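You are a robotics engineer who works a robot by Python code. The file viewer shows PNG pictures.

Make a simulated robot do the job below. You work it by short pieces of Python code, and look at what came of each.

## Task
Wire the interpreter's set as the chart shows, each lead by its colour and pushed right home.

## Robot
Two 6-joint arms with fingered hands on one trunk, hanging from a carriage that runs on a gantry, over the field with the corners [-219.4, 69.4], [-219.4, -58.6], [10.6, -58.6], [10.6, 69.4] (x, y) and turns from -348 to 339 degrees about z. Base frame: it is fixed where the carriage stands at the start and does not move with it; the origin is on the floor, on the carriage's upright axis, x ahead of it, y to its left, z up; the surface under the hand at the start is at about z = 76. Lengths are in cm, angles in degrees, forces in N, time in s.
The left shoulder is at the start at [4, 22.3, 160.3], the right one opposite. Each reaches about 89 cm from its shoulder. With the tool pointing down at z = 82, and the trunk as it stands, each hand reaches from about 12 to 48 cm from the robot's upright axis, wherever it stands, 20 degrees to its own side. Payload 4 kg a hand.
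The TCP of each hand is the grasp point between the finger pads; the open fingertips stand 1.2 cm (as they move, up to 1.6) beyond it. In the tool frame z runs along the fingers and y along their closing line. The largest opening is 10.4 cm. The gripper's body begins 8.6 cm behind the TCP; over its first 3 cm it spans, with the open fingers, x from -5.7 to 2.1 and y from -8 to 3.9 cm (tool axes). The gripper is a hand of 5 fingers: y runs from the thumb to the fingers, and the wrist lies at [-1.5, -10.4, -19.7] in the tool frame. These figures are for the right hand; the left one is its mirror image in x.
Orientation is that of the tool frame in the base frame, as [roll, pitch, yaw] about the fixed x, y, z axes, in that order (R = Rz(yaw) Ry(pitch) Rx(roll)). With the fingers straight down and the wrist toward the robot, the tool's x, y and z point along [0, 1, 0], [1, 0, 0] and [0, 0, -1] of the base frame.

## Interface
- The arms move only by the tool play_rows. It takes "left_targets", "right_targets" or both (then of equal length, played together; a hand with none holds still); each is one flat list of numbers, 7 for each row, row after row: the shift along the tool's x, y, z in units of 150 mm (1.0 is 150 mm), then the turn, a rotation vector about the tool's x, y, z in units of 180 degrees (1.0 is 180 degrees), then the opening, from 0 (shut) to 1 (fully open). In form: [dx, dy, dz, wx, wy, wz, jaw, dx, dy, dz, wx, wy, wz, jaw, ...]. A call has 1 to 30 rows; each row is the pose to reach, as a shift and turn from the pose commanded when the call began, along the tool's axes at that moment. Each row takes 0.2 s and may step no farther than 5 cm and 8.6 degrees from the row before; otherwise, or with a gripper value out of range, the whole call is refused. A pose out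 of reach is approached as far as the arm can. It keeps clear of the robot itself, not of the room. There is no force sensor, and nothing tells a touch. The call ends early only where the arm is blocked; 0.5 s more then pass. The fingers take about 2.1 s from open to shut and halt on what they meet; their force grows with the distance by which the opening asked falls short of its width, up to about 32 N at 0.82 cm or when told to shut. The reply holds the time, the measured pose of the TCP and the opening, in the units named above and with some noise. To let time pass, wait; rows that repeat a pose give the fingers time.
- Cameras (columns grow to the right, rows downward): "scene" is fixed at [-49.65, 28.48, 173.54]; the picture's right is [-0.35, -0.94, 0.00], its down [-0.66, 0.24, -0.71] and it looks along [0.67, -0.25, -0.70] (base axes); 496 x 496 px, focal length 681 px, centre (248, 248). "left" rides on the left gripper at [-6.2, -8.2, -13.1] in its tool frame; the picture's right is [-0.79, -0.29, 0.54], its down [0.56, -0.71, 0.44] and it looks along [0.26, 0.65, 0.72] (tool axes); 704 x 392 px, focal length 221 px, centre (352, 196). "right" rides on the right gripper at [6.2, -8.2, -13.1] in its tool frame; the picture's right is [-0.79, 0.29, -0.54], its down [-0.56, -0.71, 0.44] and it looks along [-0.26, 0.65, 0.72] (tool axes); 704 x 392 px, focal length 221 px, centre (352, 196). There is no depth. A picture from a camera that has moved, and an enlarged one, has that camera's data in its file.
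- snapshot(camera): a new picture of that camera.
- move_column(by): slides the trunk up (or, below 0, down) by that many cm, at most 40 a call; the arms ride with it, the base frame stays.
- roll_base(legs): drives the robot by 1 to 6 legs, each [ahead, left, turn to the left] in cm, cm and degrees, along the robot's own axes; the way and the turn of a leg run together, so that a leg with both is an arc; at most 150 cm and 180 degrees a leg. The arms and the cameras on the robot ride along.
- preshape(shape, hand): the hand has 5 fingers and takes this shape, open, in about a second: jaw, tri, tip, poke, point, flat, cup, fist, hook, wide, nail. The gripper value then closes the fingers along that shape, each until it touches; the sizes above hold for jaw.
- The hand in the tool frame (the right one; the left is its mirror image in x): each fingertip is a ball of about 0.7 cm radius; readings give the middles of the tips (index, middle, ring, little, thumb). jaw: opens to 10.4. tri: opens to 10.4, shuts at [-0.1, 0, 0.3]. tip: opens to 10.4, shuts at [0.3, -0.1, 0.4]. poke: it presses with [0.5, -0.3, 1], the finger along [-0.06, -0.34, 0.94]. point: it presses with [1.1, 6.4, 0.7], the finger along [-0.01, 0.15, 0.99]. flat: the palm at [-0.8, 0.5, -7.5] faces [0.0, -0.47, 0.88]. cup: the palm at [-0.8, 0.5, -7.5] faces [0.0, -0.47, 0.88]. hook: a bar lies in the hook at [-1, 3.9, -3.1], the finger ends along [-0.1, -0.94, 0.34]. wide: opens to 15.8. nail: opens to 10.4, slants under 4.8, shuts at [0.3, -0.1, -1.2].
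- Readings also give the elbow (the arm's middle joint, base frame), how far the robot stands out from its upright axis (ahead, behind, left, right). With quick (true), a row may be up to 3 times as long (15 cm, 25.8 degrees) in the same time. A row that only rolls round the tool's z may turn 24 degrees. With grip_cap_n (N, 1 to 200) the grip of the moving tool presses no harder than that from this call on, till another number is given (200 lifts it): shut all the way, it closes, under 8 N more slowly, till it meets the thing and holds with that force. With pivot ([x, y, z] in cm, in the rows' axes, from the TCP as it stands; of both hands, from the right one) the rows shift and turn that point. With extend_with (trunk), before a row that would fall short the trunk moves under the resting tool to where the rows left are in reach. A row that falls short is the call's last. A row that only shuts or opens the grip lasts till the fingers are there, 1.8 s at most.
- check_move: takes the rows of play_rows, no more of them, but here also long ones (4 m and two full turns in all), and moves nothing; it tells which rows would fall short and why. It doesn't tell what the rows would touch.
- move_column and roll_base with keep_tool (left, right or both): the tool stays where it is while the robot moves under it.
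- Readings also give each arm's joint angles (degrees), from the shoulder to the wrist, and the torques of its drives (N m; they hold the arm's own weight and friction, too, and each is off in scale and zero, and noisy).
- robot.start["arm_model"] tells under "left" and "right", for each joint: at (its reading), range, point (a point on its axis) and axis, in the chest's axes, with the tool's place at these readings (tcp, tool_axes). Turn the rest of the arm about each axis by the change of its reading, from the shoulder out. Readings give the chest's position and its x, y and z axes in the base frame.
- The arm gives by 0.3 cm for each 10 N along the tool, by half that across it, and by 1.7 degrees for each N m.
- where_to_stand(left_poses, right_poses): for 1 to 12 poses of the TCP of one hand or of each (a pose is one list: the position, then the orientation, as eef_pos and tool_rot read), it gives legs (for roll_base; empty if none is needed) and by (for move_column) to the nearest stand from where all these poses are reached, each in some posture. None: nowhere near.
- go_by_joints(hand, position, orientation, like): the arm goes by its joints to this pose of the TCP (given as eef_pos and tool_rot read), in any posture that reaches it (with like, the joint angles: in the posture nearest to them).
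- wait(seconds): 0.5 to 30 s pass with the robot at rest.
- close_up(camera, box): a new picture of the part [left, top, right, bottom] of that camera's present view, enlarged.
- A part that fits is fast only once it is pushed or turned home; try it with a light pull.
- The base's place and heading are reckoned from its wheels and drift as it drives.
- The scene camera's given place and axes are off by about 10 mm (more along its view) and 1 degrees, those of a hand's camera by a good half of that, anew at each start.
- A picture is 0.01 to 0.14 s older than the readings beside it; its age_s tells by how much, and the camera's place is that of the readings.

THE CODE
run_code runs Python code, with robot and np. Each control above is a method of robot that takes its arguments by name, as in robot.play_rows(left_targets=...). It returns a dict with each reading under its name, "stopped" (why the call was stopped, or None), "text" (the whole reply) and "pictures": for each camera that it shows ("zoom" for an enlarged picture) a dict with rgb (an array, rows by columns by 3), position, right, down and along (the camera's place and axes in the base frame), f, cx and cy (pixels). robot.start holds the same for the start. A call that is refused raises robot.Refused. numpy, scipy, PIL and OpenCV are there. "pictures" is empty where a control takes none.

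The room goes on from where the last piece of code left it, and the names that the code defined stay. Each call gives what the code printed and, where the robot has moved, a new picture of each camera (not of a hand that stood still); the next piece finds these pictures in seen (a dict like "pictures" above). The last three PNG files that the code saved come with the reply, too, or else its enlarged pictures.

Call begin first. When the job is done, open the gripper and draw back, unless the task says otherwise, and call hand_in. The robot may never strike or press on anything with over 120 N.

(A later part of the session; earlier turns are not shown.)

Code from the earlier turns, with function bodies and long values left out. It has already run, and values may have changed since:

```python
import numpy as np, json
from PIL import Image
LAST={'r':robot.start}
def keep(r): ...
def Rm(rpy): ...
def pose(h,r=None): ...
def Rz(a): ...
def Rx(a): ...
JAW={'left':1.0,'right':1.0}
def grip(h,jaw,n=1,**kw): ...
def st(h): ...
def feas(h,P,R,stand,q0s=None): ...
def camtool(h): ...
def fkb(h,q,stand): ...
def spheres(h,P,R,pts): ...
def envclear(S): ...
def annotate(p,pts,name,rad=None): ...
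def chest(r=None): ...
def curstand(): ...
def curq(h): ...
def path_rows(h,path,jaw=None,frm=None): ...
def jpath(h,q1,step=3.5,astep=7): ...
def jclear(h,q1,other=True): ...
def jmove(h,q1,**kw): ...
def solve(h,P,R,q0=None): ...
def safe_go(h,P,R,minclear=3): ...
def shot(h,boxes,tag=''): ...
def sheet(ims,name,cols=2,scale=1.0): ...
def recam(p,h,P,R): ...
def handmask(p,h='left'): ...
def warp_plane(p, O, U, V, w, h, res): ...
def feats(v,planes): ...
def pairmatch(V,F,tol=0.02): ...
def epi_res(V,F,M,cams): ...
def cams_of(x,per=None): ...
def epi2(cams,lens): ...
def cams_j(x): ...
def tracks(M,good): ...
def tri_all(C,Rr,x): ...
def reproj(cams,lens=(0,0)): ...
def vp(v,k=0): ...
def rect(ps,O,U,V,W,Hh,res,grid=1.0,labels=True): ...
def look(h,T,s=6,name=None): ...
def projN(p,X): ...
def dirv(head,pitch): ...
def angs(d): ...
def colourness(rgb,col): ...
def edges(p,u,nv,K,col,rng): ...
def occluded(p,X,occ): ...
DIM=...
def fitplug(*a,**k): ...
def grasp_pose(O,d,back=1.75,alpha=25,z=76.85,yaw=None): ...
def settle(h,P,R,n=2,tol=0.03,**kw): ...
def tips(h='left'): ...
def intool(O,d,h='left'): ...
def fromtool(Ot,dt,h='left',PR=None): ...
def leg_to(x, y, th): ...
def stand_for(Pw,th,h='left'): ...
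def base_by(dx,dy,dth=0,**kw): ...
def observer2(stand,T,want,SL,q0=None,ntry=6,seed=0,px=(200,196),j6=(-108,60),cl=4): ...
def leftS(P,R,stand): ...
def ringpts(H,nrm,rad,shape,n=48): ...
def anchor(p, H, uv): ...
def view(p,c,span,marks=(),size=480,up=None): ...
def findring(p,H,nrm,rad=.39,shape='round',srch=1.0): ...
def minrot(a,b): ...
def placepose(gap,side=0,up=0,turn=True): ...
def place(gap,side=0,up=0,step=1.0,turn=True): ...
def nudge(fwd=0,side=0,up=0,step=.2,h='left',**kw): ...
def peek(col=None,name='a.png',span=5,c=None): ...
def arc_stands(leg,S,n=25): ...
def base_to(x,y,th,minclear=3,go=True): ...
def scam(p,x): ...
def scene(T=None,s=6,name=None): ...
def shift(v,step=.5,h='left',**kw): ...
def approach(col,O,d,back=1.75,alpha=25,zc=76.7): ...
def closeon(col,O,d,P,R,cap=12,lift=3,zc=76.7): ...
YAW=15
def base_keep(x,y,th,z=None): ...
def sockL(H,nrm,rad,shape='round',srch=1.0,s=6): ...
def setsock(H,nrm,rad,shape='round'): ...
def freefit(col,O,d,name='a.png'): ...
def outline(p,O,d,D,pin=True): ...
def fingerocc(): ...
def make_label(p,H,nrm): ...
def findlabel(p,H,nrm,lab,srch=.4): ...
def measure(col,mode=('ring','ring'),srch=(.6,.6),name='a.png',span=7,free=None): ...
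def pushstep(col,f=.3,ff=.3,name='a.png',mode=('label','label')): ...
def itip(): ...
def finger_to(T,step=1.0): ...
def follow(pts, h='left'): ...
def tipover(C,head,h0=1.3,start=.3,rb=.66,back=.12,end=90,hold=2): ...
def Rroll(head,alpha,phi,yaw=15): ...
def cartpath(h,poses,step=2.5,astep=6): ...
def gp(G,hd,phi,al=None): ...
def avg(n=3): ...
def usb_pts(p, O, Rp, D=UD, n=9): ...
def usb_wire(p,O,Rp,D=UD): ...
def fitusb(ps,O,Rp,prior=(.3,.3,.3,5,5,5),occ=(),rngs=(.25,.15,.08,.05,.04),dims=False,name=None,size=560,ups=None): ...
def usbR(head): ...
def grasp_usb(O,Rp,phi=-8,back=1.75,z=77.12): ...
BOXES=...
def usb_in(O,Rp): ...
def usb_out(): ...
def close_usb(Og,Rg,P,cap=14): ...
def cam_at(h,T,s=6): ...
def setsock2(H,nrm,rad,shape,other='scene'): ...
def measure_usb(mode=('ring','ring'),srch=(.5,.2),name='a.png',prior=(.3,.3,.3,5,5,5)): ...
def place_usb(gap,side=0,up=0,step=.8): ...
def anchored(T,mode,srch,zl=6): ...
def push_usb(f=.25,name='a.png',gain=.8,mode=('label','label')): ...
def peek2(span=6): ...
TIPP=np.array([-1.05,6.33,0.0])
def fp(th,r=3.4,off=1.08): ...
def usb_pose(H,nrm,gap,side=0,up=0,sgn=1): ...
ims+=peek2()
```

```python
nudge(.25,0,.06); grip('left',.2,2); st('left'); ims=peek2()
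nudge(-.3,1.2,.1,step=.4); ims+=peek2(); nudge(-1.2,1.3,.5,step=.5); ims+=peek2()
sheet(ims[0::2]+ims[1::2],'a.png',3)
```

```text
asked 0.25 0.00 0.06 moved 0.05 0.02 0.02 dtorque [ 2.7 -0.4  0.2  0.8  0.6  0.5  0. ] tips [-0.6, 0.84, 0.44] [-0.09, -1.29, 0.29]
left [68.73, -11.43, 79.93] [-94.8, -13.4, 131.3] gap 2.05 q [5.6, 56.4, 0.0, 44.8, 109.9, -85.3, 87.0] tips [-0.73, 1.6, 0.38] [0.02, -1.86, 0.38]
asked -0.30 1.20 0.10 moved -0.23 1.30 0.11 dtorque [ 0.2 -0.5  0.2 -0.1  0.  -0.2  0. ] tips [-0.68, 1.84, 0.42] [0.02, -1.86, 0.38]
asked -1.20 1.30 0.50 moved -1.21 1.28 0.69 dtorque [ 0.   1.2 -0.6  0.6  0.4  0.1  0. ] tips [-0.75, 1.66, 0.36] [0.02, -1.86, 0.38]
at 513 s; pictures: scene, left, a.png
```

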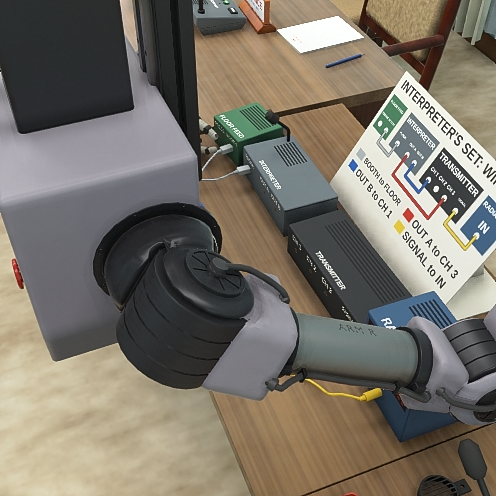

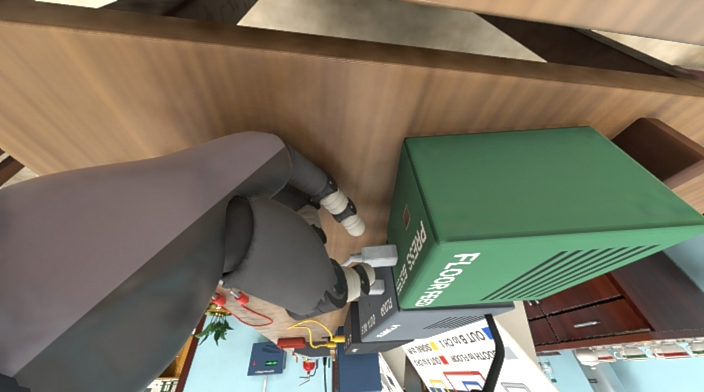

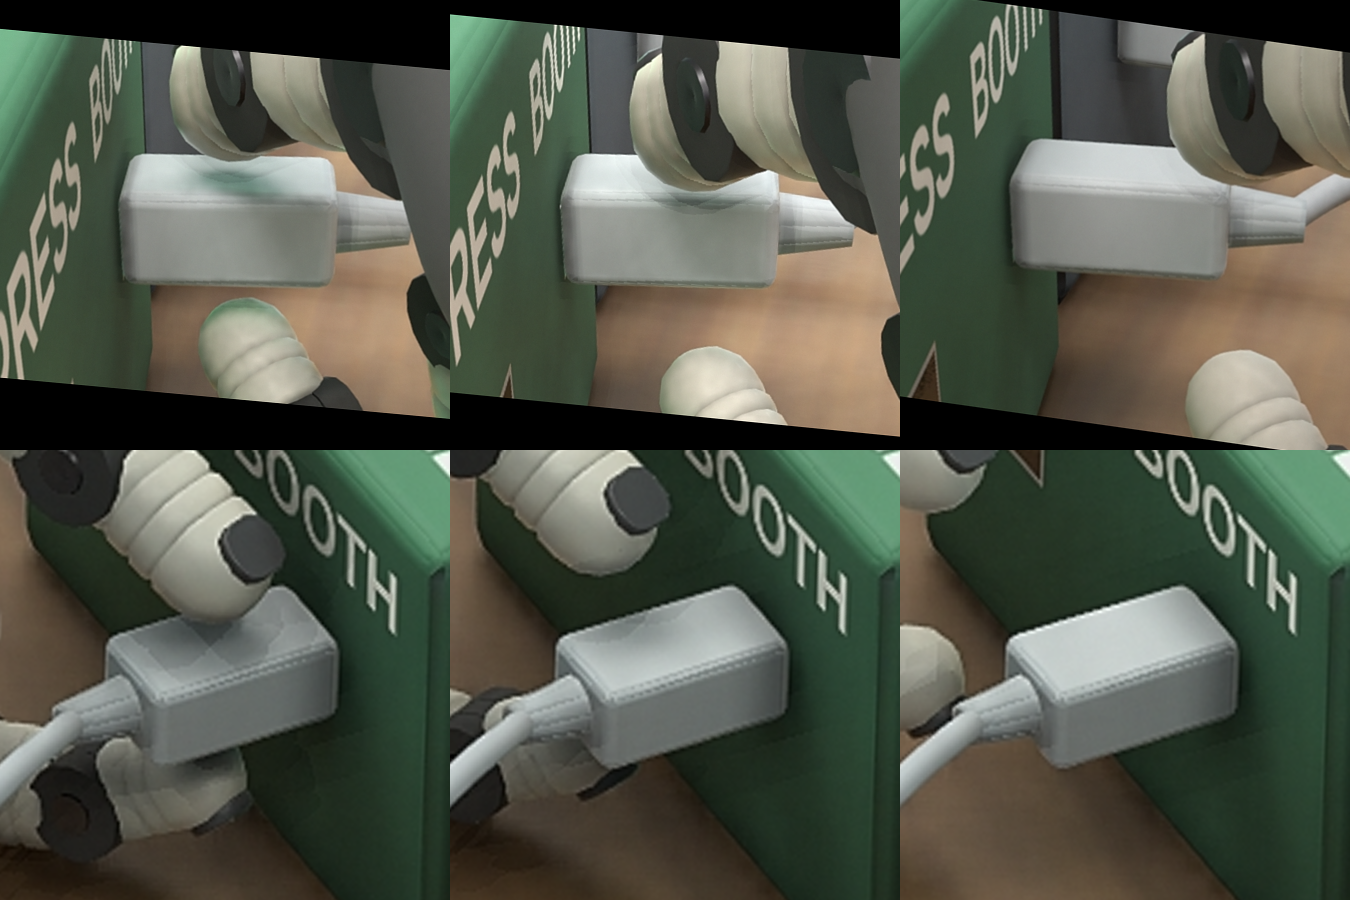

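```python
nudge(-2,1,4,step=1); shift([0,1,2],1); st('left')
base_keep(10,28,-88,134)
r=cartpath('left',[gp((71,-4,89),-81,70)],step=1.5,astep=5)
r=keep(robot.move_column(by=3)); base_to(9,35.5,-88); st('left')
ps=[scene(np.array(T),3) for T in ([68,0,76],[55,0,76],[40,2,76])]
Image.fromarray(rect(ps,np.array([32,-16,76.]),np.array([1,0,0.]),np.array([0,1,0.]),52,28,.04,grid=2)[::-1]).save('a.png')
Image.fromarray(scene(np.array([62,-2,77.]),3.5)['rgb']).save('b.png')
```

```text
asked -2.00 1.00 4.00 moved -1.96 0.97 3.70 dtorque [-1.3  1.2  0.  -1.4 -0.2 -0.2 -0. ] tips [-0.75, 1.66, 0.36] [0.02, -1.86, 0.38]
shift asked [0 1 2] moved [0.05 1.18 2.14]
left [71.77, -6.36, 86.57] [-94.8, -13.5, 131.3] gap 2.08 q [-17.0, 72.5, 0.0, 55.6, 135.5, -80.3, 84.7] tips [-0.75, 1.66, 0.36] [0.02, -1.86, 0.38]
stand [ 10.2  27.9 -88.  131.6]
left [71.8, -6.56, 86.67] [-94.6, -13.4, 131.3] gap 2.08 q [17.0, 55.8, 0.0, 30.9, 102.0, -93.2, 80.7] tips [-0.75, 1.66, 0.36] [0.02, -1.86, 0.38]
clear {'left': np.float64(11.3), 'right': np.float64(12.1)} max x 10.1 tcp path [[71.0, -4.0], [71.0, -2.0], [71.0, 0.0], [70.0, 2.0], [70.0, 4.0]]
stand [  9.2  35.4 -88.  134.5]
left [69.97, 3.87, 92.02] [-107.1, -4.2, 132.8] gap 2.08 q [-32.9, 81.4, 0.0, 72.9, 136.8, -55.1, 85.9] tips [-0.75, 1.66, 0.36] [0.02, -1.86, 0.38]
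at 522 s; pictures: scene, right, left, a.png, b.png
```

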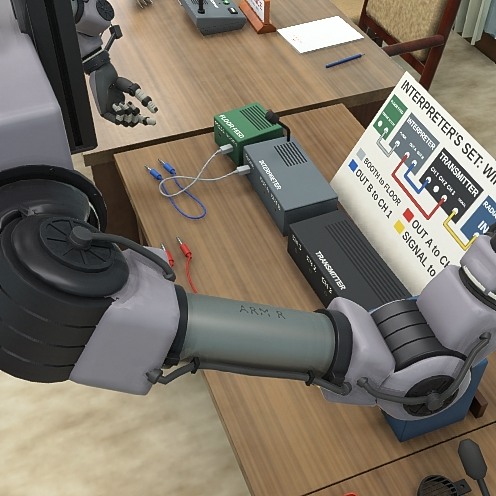

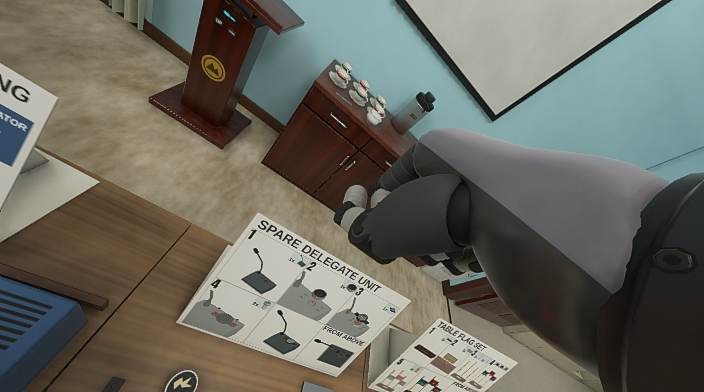

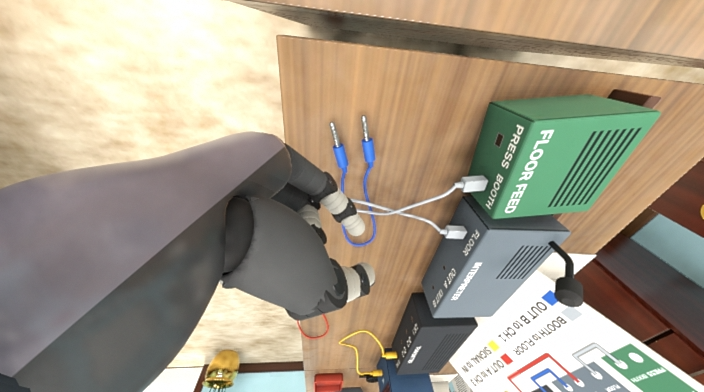

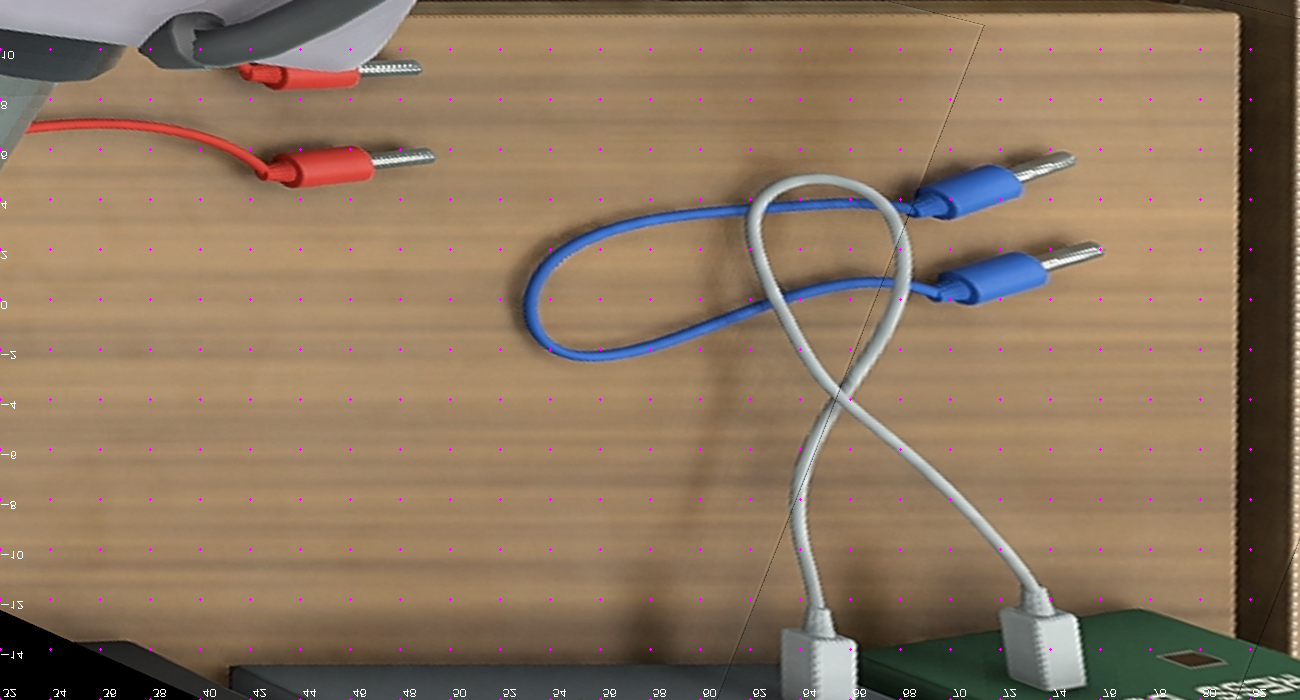

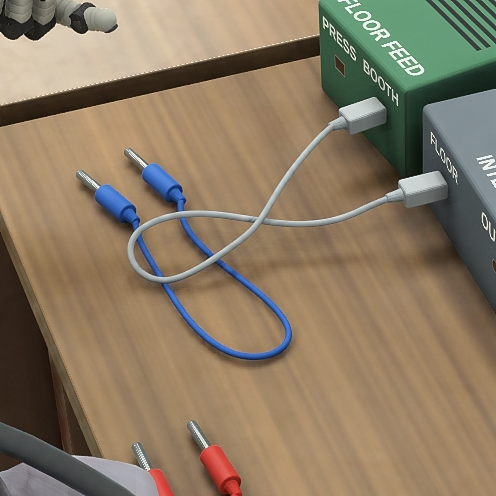

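```python
print(TIPP, JAW)
pl=look('left',np.array([63,0,77.]),3.5,'a.png'); print(pl['position'])
RP=Rz(25)@Rx(-6)@Rm([180,0,0])
for S in [(9,35.5,-88,136),(2,35.5,-88,136),(-2,35.5,-88,136),(0,38,-88,136),(-2,35.5,-88,140)]:
    print(S,'envR',round(envclear(spheres('right',*fkb('right',curq('right'),S))),1))
    for yw in (25,10,40):
        RP=Rz(yw)@Rx(-6)@Rm([180,0,0]);out=[]
        for T in ([55,0,83],[55,0,76.7],[36,-3.5,76.7],[36,-3.5,83]):
            q,e,mg=feas('left',np.array(T)-RP@TIPP,RP,S,q0s=[[-5,0,0,90,-40,-75,130],[-5,10,0,80,0,-60,100]]);out.append((q.round(0).astype(int).tolist(),round(e,2)))
        print('  ',yw,out)
```

```text
[-1.05  6.33  0.  ] {'left': 0.2, 'right': 1.0}
[ 82.01   5.62 102.38]
(9, 35.5, -88, 136) envR 16.7
   25 [([-36, 28, 0, 110, -12, -39, 54], np.float64(0.0)), ([-31, 21, 0, 96, -16, -30, 51], np.float64(0.0)), ([-25, -13, 0, 97, -38, -34, 38], np.float64(0.0)), ([-27, -17, 0, 112, -32, -43, 25], np.float64(0.0))]
   10 [([-40, 39, 0, 108, 1, -27, 43], np.float64(0.0)), ([-32, 29, 0, 96, 6, -22, 28], np.float64(0.0)), ([-26, -6, 0, 103, -13, -34, 12], np.float64(0.0)), ([-28, -7, 0, 116, -11, -45, 7], np.float64(0.0))]
   40 [([-31, 17, 0, 110, -22, -51, 61], np.float64(0.0)), ([-27, 14, 0, 95, -29, -40, 65], np.float64(0.0)), ([-22, -17, 0, 92, -58, -40, 62], np.float64(0.0)), ([-24, -23, 0, 105, -51, -46, 47], np.float64(0.21))]
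(2, 35.5, -88, 136) envR 16.7
   25 [([-38, 42, 0, 102, -9, -31, 66], np.float64(0.0)), ([-30, 31, 0, 89, -9, -24, 55], np.float64(0.0)), ([-25, 0, 0, 98, -27, -36, 40], np.float64(0.0)), ([-27, -1, 0, 113, -22, -47, 32], np.float64(0.0))]
   10 [([-41, 50, 0, 98, 3, -16, 52], np.float64(0.0)), ([-31, 38, 0, 89, 20, -16, 23], np.float64(0.0)), ([-26, 8, 0, 102, -5, -33, 17], np.float64(0.0)), ([-29, 10, 0, 115, -3, -44, 18], np.float64(0.0))]
   40 [([-33, 32, 0, 105, -15, -46, 70], np.float64(0.0)), ([-27, 25, 0, 91, -21, -36, 69], np.float64(0.0)), ([-22, -7, 0, 94, -45, -42, 59], np.float64(0.0)), ([-23, -10, 0, 108, -39, -51, 47], np.float64(0.0))]
(-2, 35.5, -88, 136) envR 16.7
   25 [([-39, 47, 0, 97, -7, -25, 70], np.float64(0.0)), ([-29, 36, 0, 85, -4, -20, 54], np.float64(0.0)), ([-25, 7, 0, 98, -22, -36, 41], np.float64(0.0)), ([-27, 8, 0, 112, -17, -47, 37], np.float64(0.0))]
   10 [([-41, 54, 0, 93, 9, -11, 50], np.float64(0.0)), ([-30, 42, 0, 85, 34, -14, 13], np.float64(0.0)), ([-26, 15, 0, 100, 0, -31, 20], np.float64(0.0)), ([-30, 19, 0, 113, 1, -41, 24], np.float64(0.0))]
   40 [([-34, 39, 0, 101, -11, -42, 75], np.float64(0.0)), ([-26, 30, 0, 87, -17, -33, 71], np.float64(0.0)), ([-22, 0, 0, 94, -38, -43, 59], np.float64(0.0)), ([-23, -1, 0, 109, -32, -53, 49], np.float64(0.0))]
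(0, 38, -88, 136) envR 17.8
   25 [([-33, 42, 0, 99, -2, -31, 59], np.float64(0.0)), ([-25, 32, 0, 86, -2, -24, 48], np.float64(0.0)), ([-21, 3, 0, 96, -24, -37, 39], np.float64(0.0)), ([-23, 3, 0, 110, -19, -49, 33], np.float64(0.0))]
   10 [([-36, 50, 0, 96, 17, -19, 38], np.float64(0.0)), ([-26, 39, 0, 86, 30, -18, 14], np.float64(0.0)), ([-22, 11, 0, 99, -2, -34, 17], np.float64(0.0)), ([-25, 14, 0, 112, 0, -45, 19], np.float64(0.0))]
   40 [([-28, 33, 0, 101, -11, -46, 67], np.float64(0.0)), ([-22, 26, 0, 87, -17, -36, 66], np.float64(0.0)), ([-18, -4, 0, 92, -41, -44, 58], np.float64(0.0)), ([-19, -5, 0, 106, -35, -54, 48], np.float64(0.0))]
(-2, 35.5, -88, 140) envR 20.5
   25 [([-33, 39, 0, 90, -4, -22, 59], np.float64(0.0)), ([-24, 31, 0, 75, -3, -15, 48], np.float64(0.0)), ([-22, 6, 0, 87, -27, -29, 47], np.float64(0.0)), ([-26, 7, 0, 103, -20, -40, 39], np.float64(0.0))]
   10 [([-34, 46, 0, 88, 27, -13, 24], np.float64(0.0)), ([-23, 38, 0, 77, 47, -14, -6], np.float64(0.0)), ([-23, 13, 0, 90, -1, -25, 18], np.float64(0.0)), ([-28, 16, 0, 105, 0, -35, 21], np.float64(0.0))]
   40 [([-29, 33, 0, 92, -14, -37, 71], np.float64(0.0)), ([-22, 26, 0, 76, -22, -26, 72], np.float64(0.0)), ([-19, 0, 0, 84, -44, -37, 67], np.float64(0.0)), ([-22, -1, 0, 100, -36, -47, 55], np.float64(0.0))]
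at 522 s; pictures: a.png
```

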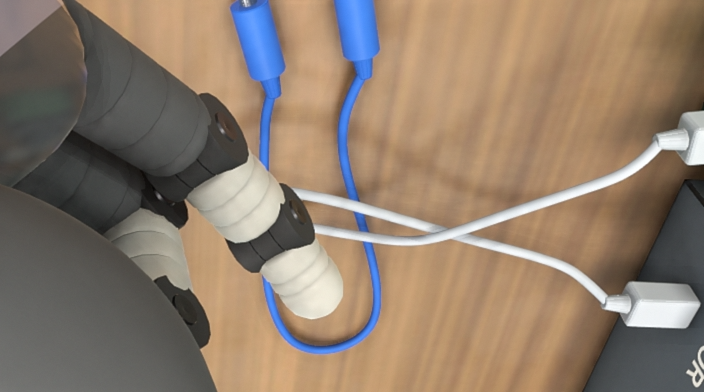

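```python
r=keep(robot.move_column(by=float(136-curstand()[3])))
r=cartpath('left',[gp(*w) for w in [((67,-4,92),-81,65),((65,-4,91),-81,50),((61,-3,91),-80,25),((57,-3,91),-79,5)]],step=2.5,astep=6); st('left')
base_to(0,36,-88)
keep(robot.preshape(shape='point',hand='left')); st('left')
RP=Rz(30)@Rx(-6)@Rm([180,0,0])
r=safe_go('left',np.array([55,0,84])-RP@TIPP,RP); st('left'); print(itip(),LAST['r']['left_fingertips'])
```

```text
left [56.97, -2.53, 91.2] [-165.9, 28.2, 120.7] gap 2.08 q [-10.5, 20.3, 0.0, 111.6, -14.5, -90.8, 128.5] tips [-0.75, 1.66, 0.36] [0.02, -1.86, 0.38]
clear {'left': np.float64(13.6), 'right': np.float64(16.7)} max x 9.0 tcp path [[57.0, -3.0], [55.0, -2.0], [52.0, -2.0], [50.0, -2.0], [48.0, -2.0]]
stand [ -0.  36. -88. 136.]
left [47.97, -2.01, 91.23] [-165.6, 28.3, 120.8] gap 0.0 q [-10.5, 20.3, 0.0, 111.6, -14.4, -90.8, 128.7] tips [-1.11, 5.97, 0.22] [-1.98, 3.33, -2.65]
left [52.79, 5.95, 83.2] [174.0, -0.1, 30.0] gap 0.0 q [-37.9, 43.9, 0.0, 103.0, -8.7, -35.3, 71.1] tips [-1.04, 5.93, 0.26] [-1.82, 2.93, -2.66]
[54.85  0.3  83.56] [[-1.04, 5.93, 0.26], [1.01, -0.72, -5.62], [2.58, -1.06, -6.28], [4.14, -1.14, -6.69], [-1.82, 2.93, -2.66]]
at 535 s; pictures: scene, right, left
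```

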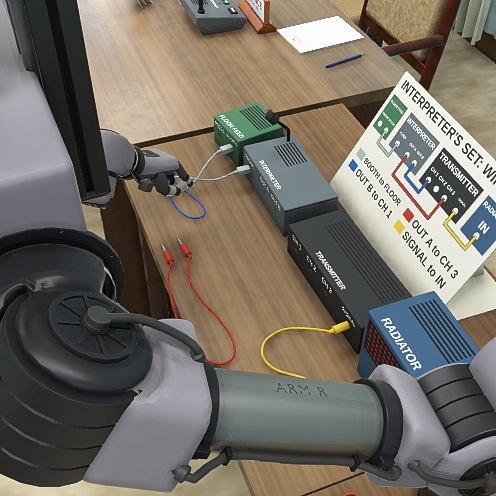

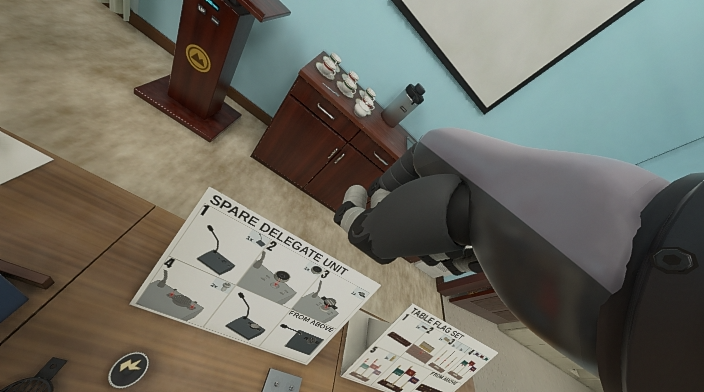

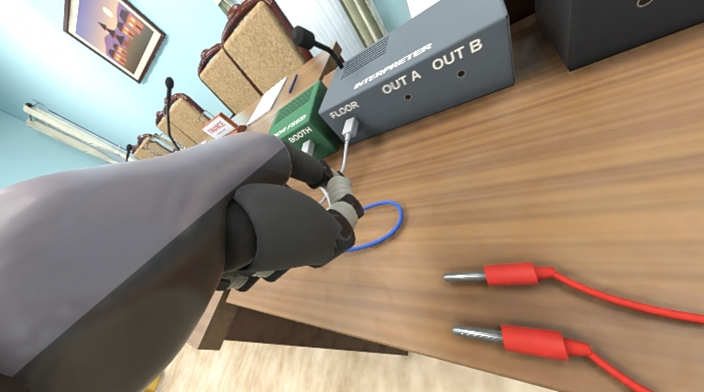

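```python
finger_to([55.3,0,78]); t0=avg(1)[0]; finger_to([55.3,0,76.8],.4); print(itip(),avg(1)[0]-t0)
a=scene(np.array([56,0,77.]),5)['rgb']
shift([-6,-1.6,0],.6); print(itip(),avg(1)[0]-t0)
b=scene(np.array([56,0,77.]),4)['rgb']; sheet([a,b],'a.png')
```

```text
shift asked [ 0.45 -0.3  -5.56] moved [ 0.38 -0.32 -5.42]
shift asked [ 0.1  -0.02 -1.37] moved [ 0.08  0.01 -1.48]
[55.28  0.03 76.69] [ 0.1 -0.1  0.2  0.2  0.1 -0.1  0. ]
shift asked [-6.  -1.6  0. ] moved [-6.   -1.66  0.  ]
[49.29 -1.62 76.69] [ 0.7 -2.8  0.1  1.  -0.1  0.2  0. ]
at 542 s; pictures: scene, left, a.png
```

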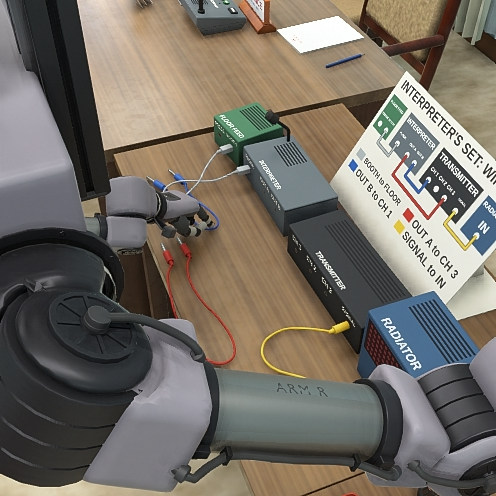

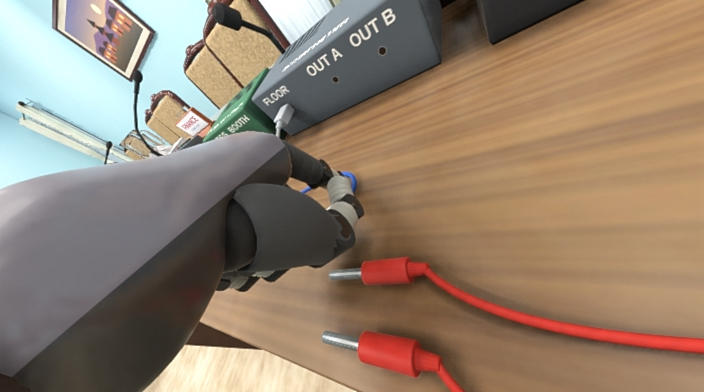

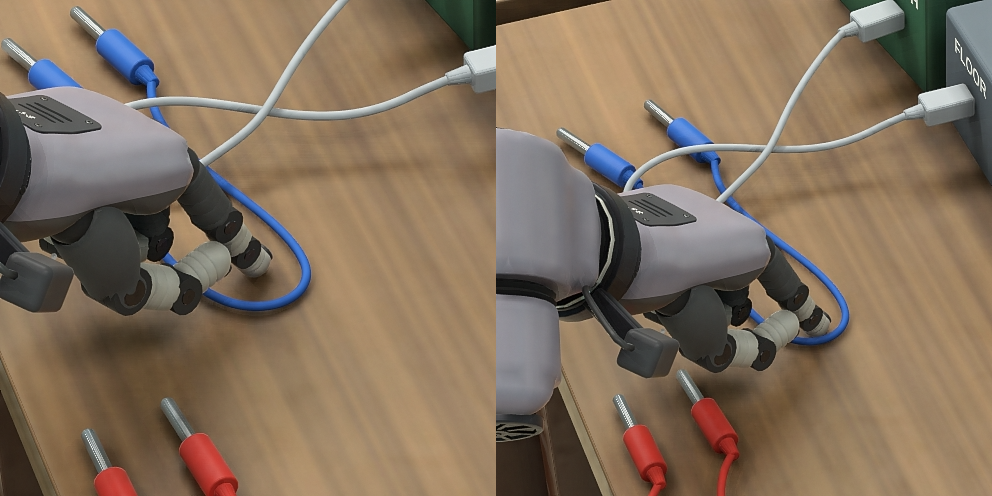

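```python
shift([-6,-1.8,0],.7); print(itip())
a=scene(np.array([56,0,77.]),4)['rgb']
shift([-7,-.3,0],.7); print(itip())
b=scene(np.array([50,0,77.]),3.5)['rgb']; sheet([a,b],'a.png')
```

```text
shift asked [-6.  -1.8  0. ] moved [-5.8  -1.77  0.17]
[43.47 -3.41 76.86]
shift asked [-7.  -0.3  0. ] moved [-7.   -0.35  0.09]
[36.47 -3.76 76.95]
at 547 s; pictures: scene, left, a.png
```

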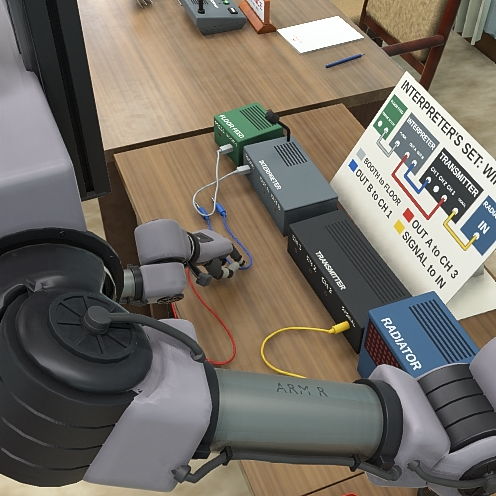

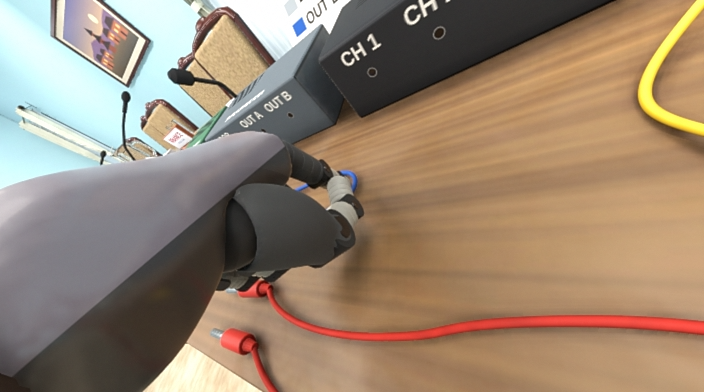

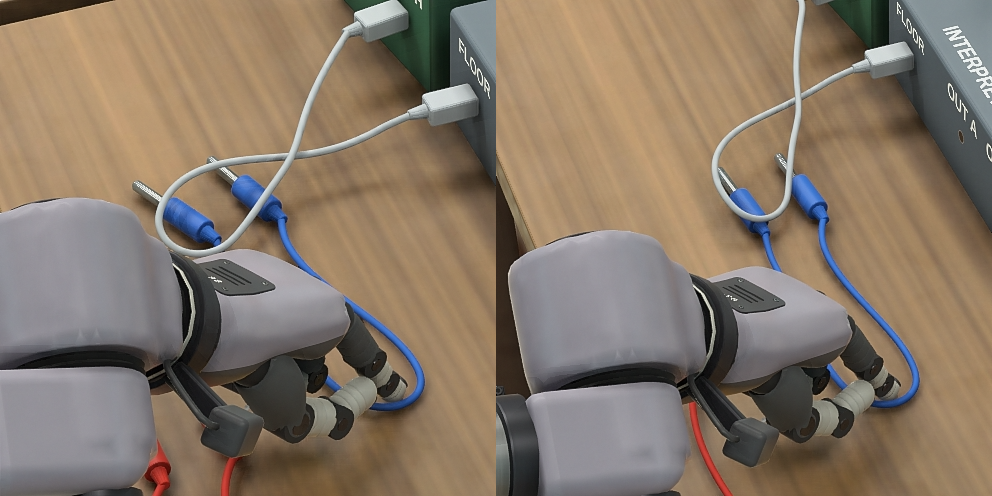

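```python
shift([-2.5,0,-.12],.6); print(itip())
a=scene(np.array([52,-2,77.]),5)['rgb']
shift([-2.5,0,0],.6); print(itip())
b=scene(np.array([52,-2,77.]),5)['rgb']; sheet([a,b],'a.png')
```

```text
shift asked [-2.5   0.   -0.12] moved [-2.65 -0.01 -0.09]
[33.82 -3.77 76.86]
shift asked [-2.5  0.   0. ] moved [-2.49  0.08  0.03]
[31.33 -3.69 76.9 ]
at 550 s; pictures: scene, left, a.png
```

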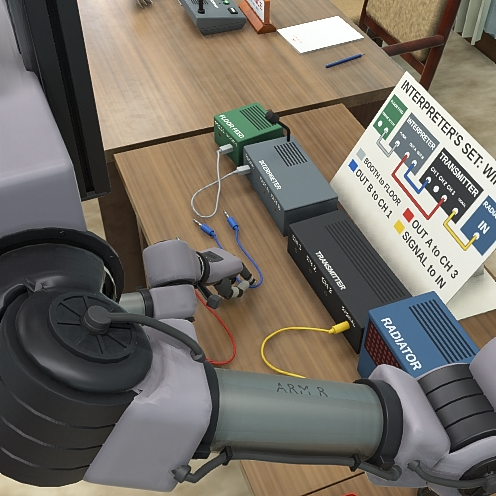

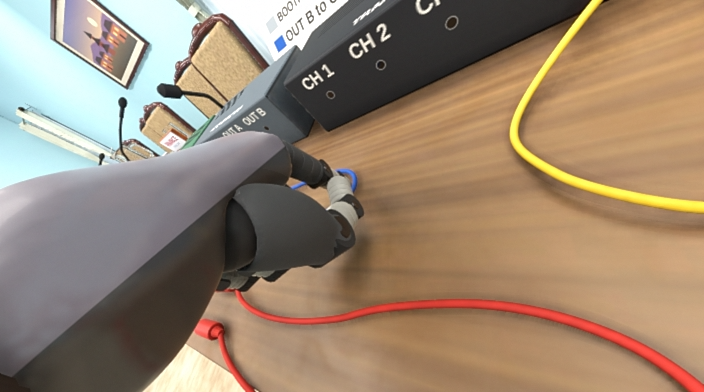

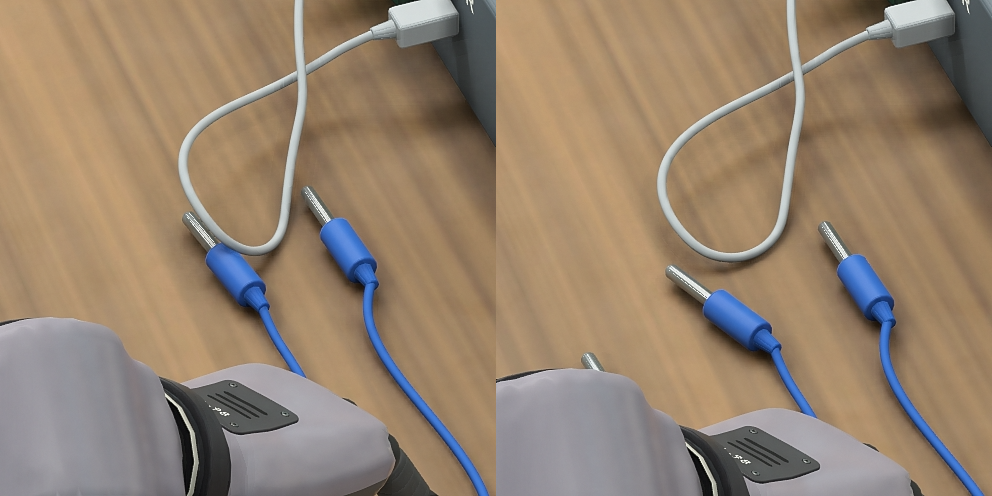

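```python
shift([1,0,0],.5); shift([0,0,8],1.5)
r=safe_go('left',np.array([50,8,90])-RP@TIPP,RP); st('left')
def tmap(x0,x1,y0=-16,y1=12,z=76.7,res=.04,s=3.5,name='a.png',cam='scene'):
    xs=np.arange(x0+6,x1+6,14);ps=[scene(np.array([x,(y0+y1)/2,z]),s) for x in xs] if cam=='scene' else cam
    im=rect(ps,np.array([x0,y1,z]),np.array([1,0,0.]),np.array([0,-1,0.]),x1-x0,y1-y0,res,grid=2)
    Image.fromarray(im).save(name); return im
tmap(16,72);
```

```text
shift asked [1 0 0] moved [ 1.03 -0.1  -0.02]
shift asked [0 0 8] moved [0.04 0.11 7.94]
infeasible [-66.  63.   0. 120. -32. -46. 112.] 0.97 0
left [30.34, 1.97, 84.45] [174.0, -0.1, 30.0] gap 0.0 q [-24.1, -8.3, 0.0, 114.5, -28.8, -51.8, 31.9] tips [-1.04, 5.93, 0.26] [-1.82, 2.93, -2.66]
at 553 s; pictures: scene, left, a.png
```

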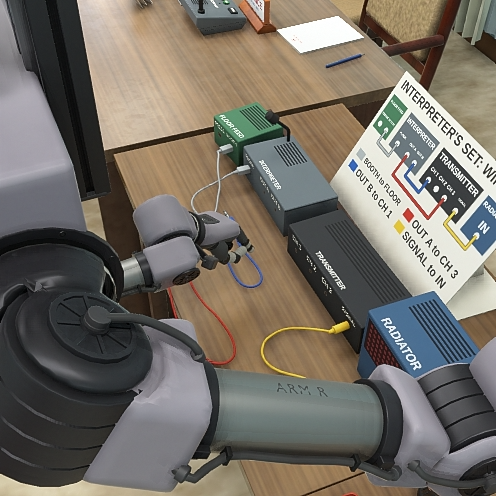

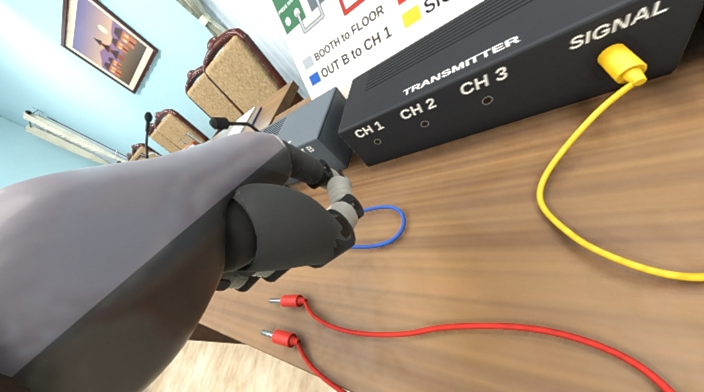

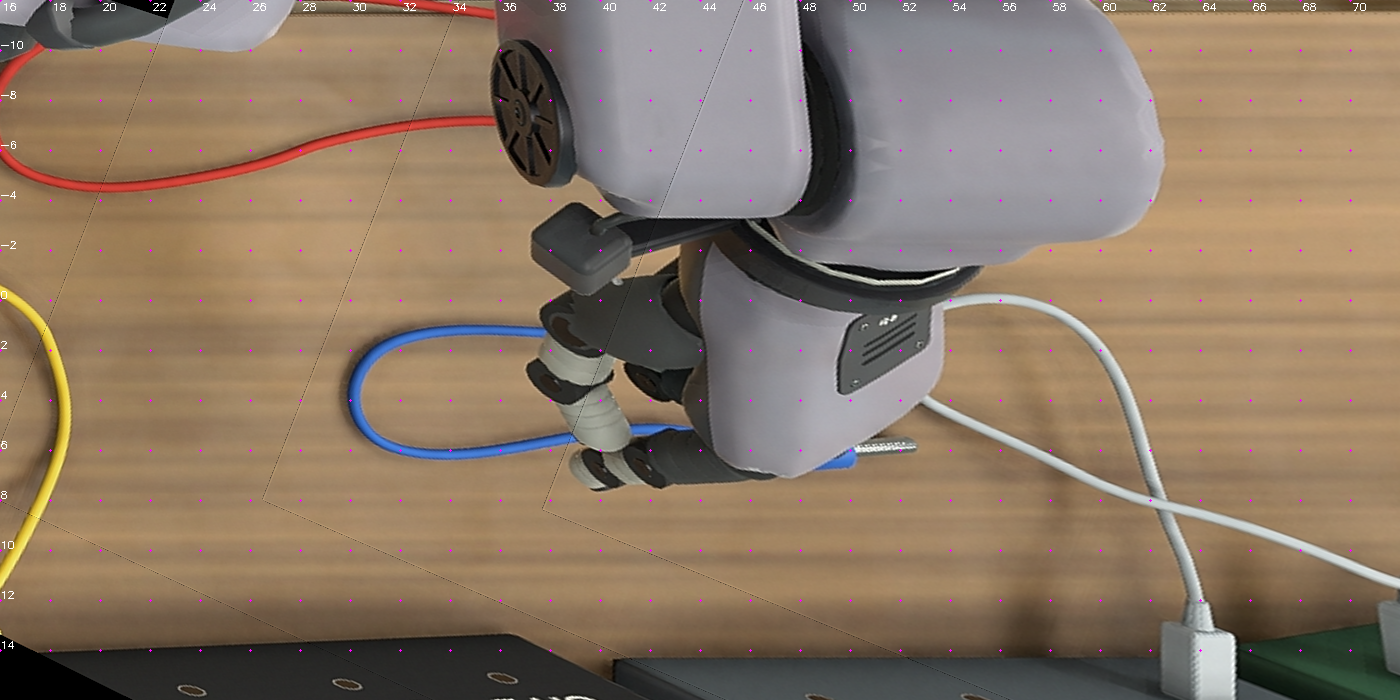

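```python
shift([4,-2,5],1.5)
keep(robot.preshape(shape='tip',hand='left')); JAW['left']=1.0; grip('left',.24,2)
P_,R_=gp((44,2,90),-88,0,25); r=safe_go('left',P_,R_); st('left')
print(DIM,YAW)
tmap(16,72);
OA=np.array([50.2,-5.8,76.7]);dA=dirv(3,0)
pl=look('left',OA,3,'b.png')
```

```text
shift asked [ 4 -2  5] moved [ 3.92 -2.08  4.83]
left [43.81, 2.5, 90.09] [-173.1, 24.3, 108.6] gap 2.36 q [-17.3, 12.0, 0.0, 116.8, -25.1, -89.1, 116.1] tips [-0.68, 1.94, 0.37] [0.01, -2.06, 0.36]
{'yellow': {'L': 2.8, 'r': 0.705, 'Lp': 0.95, 'rp': 0.275}, 'red': {'L': 2.78, 'r': 0.705, 'Lp': 3.0, 'rp': 0.315}, 'blue': {'L': 2.78, 'r': 0.705, 'Lp': 3.0, 'rp': 0.315}} 15
at 561 s; pictures: scene, left, a.png, b.png
```

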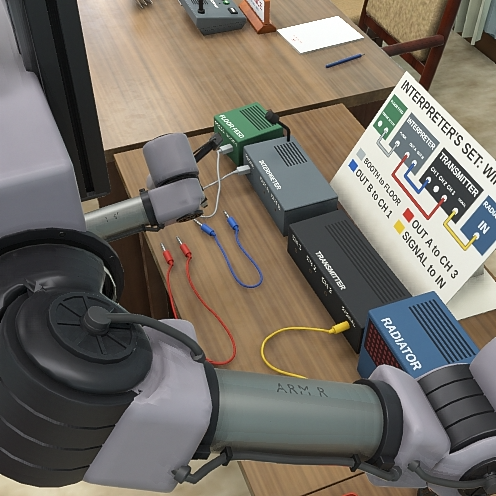

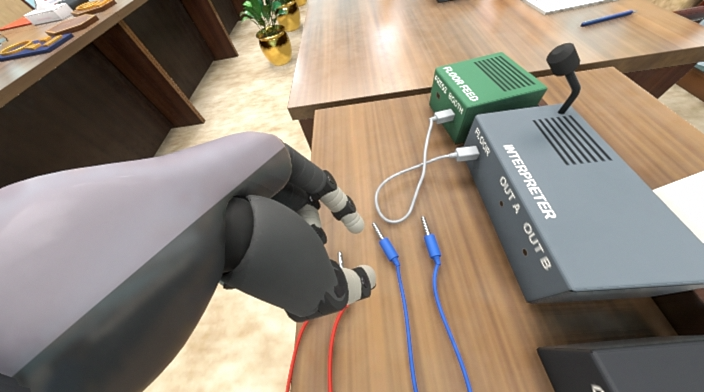

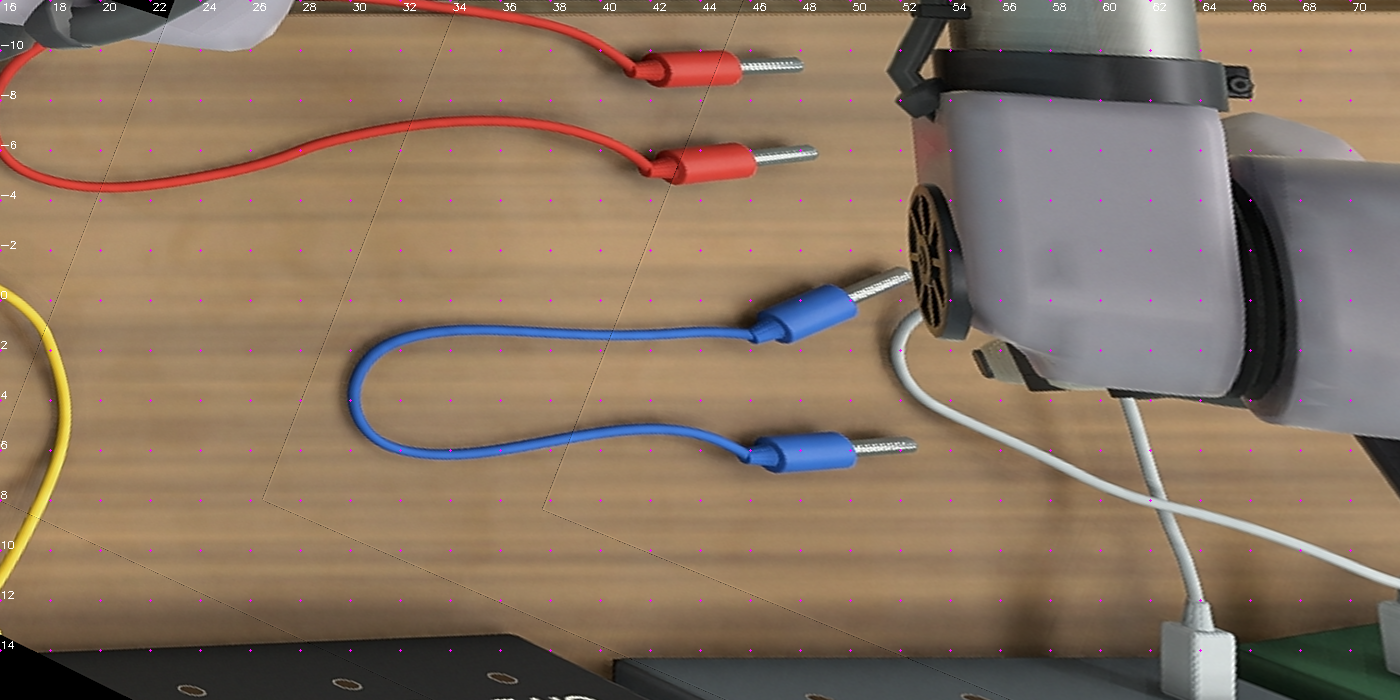

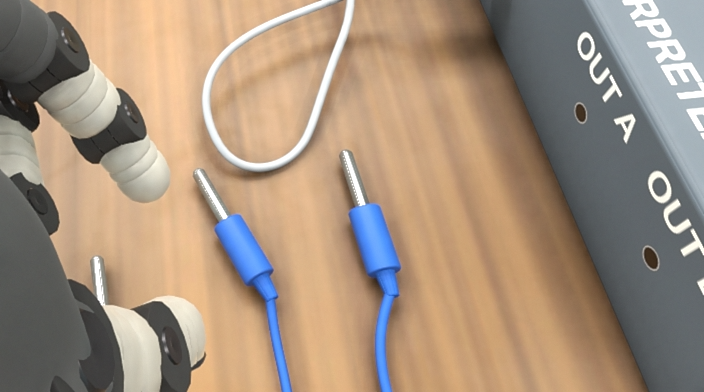

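```python
pl=look('left',np.array([48.5,-6,76.7]),6); ps_=scene(np.array([48.5,-6,76.7]),6)
OA,dA,_,_=fitplug([pl],'blue',np.array([49.7,-5.95,76.7]),dirv(3,0),z=76.7,pitch=0,rngs=(.7,.35,.2,.1,.05),name='a.png')
def boxclear(S,skip=(0,)):
    out=[]
    for i,(lo,hi) in enumerate(BOXES):
        if i in skip: continue
        d=np.linalg.norm(np.maximum(0,np.maximum(np.array(lo)-S[:,:3],S[:,:3]-np.array(hi))),axis=1)-S[:,3]; out.append((round(float(d.min()),1),i))
    return min(out)
def pickstands(O,d,ths=(-12,-20,-28),ys=(-24,-28,-32,-36,-40),zs=(136,139,142),xs=(9.5,)):
    P,R=grasp_pose(O,d,z=76.95)
    for th in ths:
      for x in xs:
        for y in ys:
          for z in zs:
            S=(x,y,th,z);q,e,mg=feas('left',P,R,S,q0s=[[-5,0,0,80,-50,-70,140]])
            if e<.05 and q[1]>-8 and mg>8 and q[3]>25:
                print(S,q.round(0),round(mg),'L',boxclear(spheres('left',*fkb('left',q,S))),'R',round(envclear(spheres('right',*fkb('right',curq('right'),S))),1))
pickstands(OA,dA)
```

```text
blue O [49.52 -6.16 76.7 ] head/pitch [4. 0.]  [(64, 0.45)]
(9.5, -32, -12, 142) [-13.  -8.   0.  77. -49. -69. 148.] 15 L (-0.1, 1) R 19.6
(9.5, -36, -12, 136) [-17.  -4.   0.  93. -43. -77. 138.] 19 L (-0.1, 1) R 18.3
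(9.5, -36, -12, 139) [-16.  -3.   0.  86. -43. -73. 142.] 20 L (-0.1, 1) R 20.2
(9.5, -36, -12, 142) [-14.  -3.   0.  79. -44. -69. 147.] 20 L (-0.1, 1) R 22.2
(9.5, -40, -12, 136) [-19.   3.   0.  94. -36. -77. 139.] 26 L (-0.1, 1) R 21.2
(9.5, -40, -12, 139) [-17.   2.   0.  87. -38. -72. 142.] 25 L (-0.1, 1) R 23.2
(9.5, -40, -12, 142) [-16.   2.   0.  80. -39. -68. 146.] 25 L (-0.1, 1) R 25.1
(9.5, -32, -20, 136) [-21.  -4.   0.  96. -43. -81. 145.] 19 L (-0.1, 1) R 17.4
(9.5, -32, -20, 139) [-20.  -4.   0.  89. -43. -77. 149.] 19 L (-0.1, 1) R 19.7
(9.5, -32, -20, 142) [-18.  -3.   0.  82. -43. -73. 153.] 19 L (-0.1, 1) R 21.9
(9.5, -36, -20, 136) [-23.   2.   0.  97. -36. -81. 146.] 25 L (-0.1, 1) R 20.1
(9.5, -36, -20, 139) [-22.   2.   0.  91. -37. -76. 149.] 23 L (-0.1, 1) R 22.3
(9.5, -36, -20, 142) [-20.   2.   0.  83. -38. -72. 153.] 19 L (-0.1, 1) R 24.6
(9.5, -40, -20, 136) [-26.   9.   0.  98. -30. -80. 148.] 24 L (-0.1, 1) R 22.8
(9.5, -40, -20, 139) [-24.   8.   0.  91. -31. -75. 150.] 22 L (-0.1, 1) R 25.0
(9.5, -40, -20, 142) [-22.   7.   0.  84. -33. -71. 153.] 19 L (-0.1, 1) R 27.3
(9.5, -28, -28, 136) [-24.  -5.   0.  98. -42. -85. 151.] 18 L (-0.1, 1) R 16.1
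(9.5, -28, -28, 139) [-23.  -5.   0.  91. -42. -81. 155.] 17 L (-0.1, 1) R 18.5
(9.5, -28, -28, 142) [-21.  -4.   0.  84. -42. -77. 159.] 13 L (-0.1, 1) R 21.0
(9.5, -32, -28, 136) [-27.   1.   0. 100. -36. -84. 153.] 19 L (-0.1, 1) R 18.5
(9.5, -32, -28, 139) [-25.   1.   0.  93. -37. -80. 156.] 16 L (-0.1, 1) R 21.0
(9.5, -32, -28, 142) [-23.   1.   0.  86. -37. -76. 159.] 13 L (-0.1, 1) R 23.3
(9.5, -36, -28, 136) [-30.   7.   0. 101. -30. -84. 155.] 17 L (-0.1, 1) R 20.9
(9.5, -36, -28, 139) [-28.   7.   0.  94. -31. -79. 157.] 15 L (-0.1, 1) R 23.3
(9.5, -36, -28, 142) [-26.   6.   0.  87. -32. -74. 160.] 12 L (-0.1, 1) R 25.7
(9.5, -40, -28, 136) [-34.  14.   0. 102. -24. -82. 158.] 14 L (-0.1, 1) R 23.3
(9.5, -40, -28, 139) [-32.  13.   0.  95. -26. -77. 159.] 13 L (-0.1, 1) R 25.7
(9.5, -40, -28, 142) [-29.  11.   0.  87. -27. -72. 161.] 11 L (-0.1, 1) R 28.1
at 561 s; pictures: a.png
```

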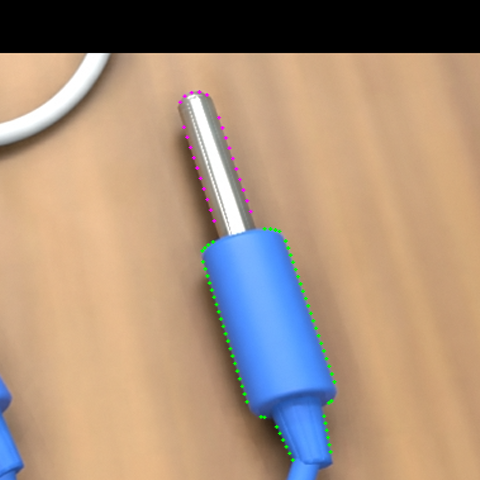

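```python
o=fitplug([pl,ps_],'blue',OA,dA,z=76.7,rngs=(.35,.2,.1,.05),name='a.png')
r=keep(robot.move_column(by=6)); 
base_to(9.5,-37,-16,go=False)
print(pose('left')[0],stand_for((46,-3),-16))
```

```text
blue O [49.53 -6.17 76.7 ] head/pitch [15.4 38.5]  [(60, 0.36), (27, 1.36)]
clear {'left': np.float64(11.6), 'right': np.float64(12.1)} max x 9.5 tcp path [[44.0, 3.0], [45.0, -1.0], [48.0, -3.0], [51.0, -5.0], [55.0, -6.0]]
[43.81  2.79 96.08] (np.float64(0.9188533815977706), np.float64(-34.46582780684662), -16)
at 562 s; pictures: scene, right, left, a.png
```

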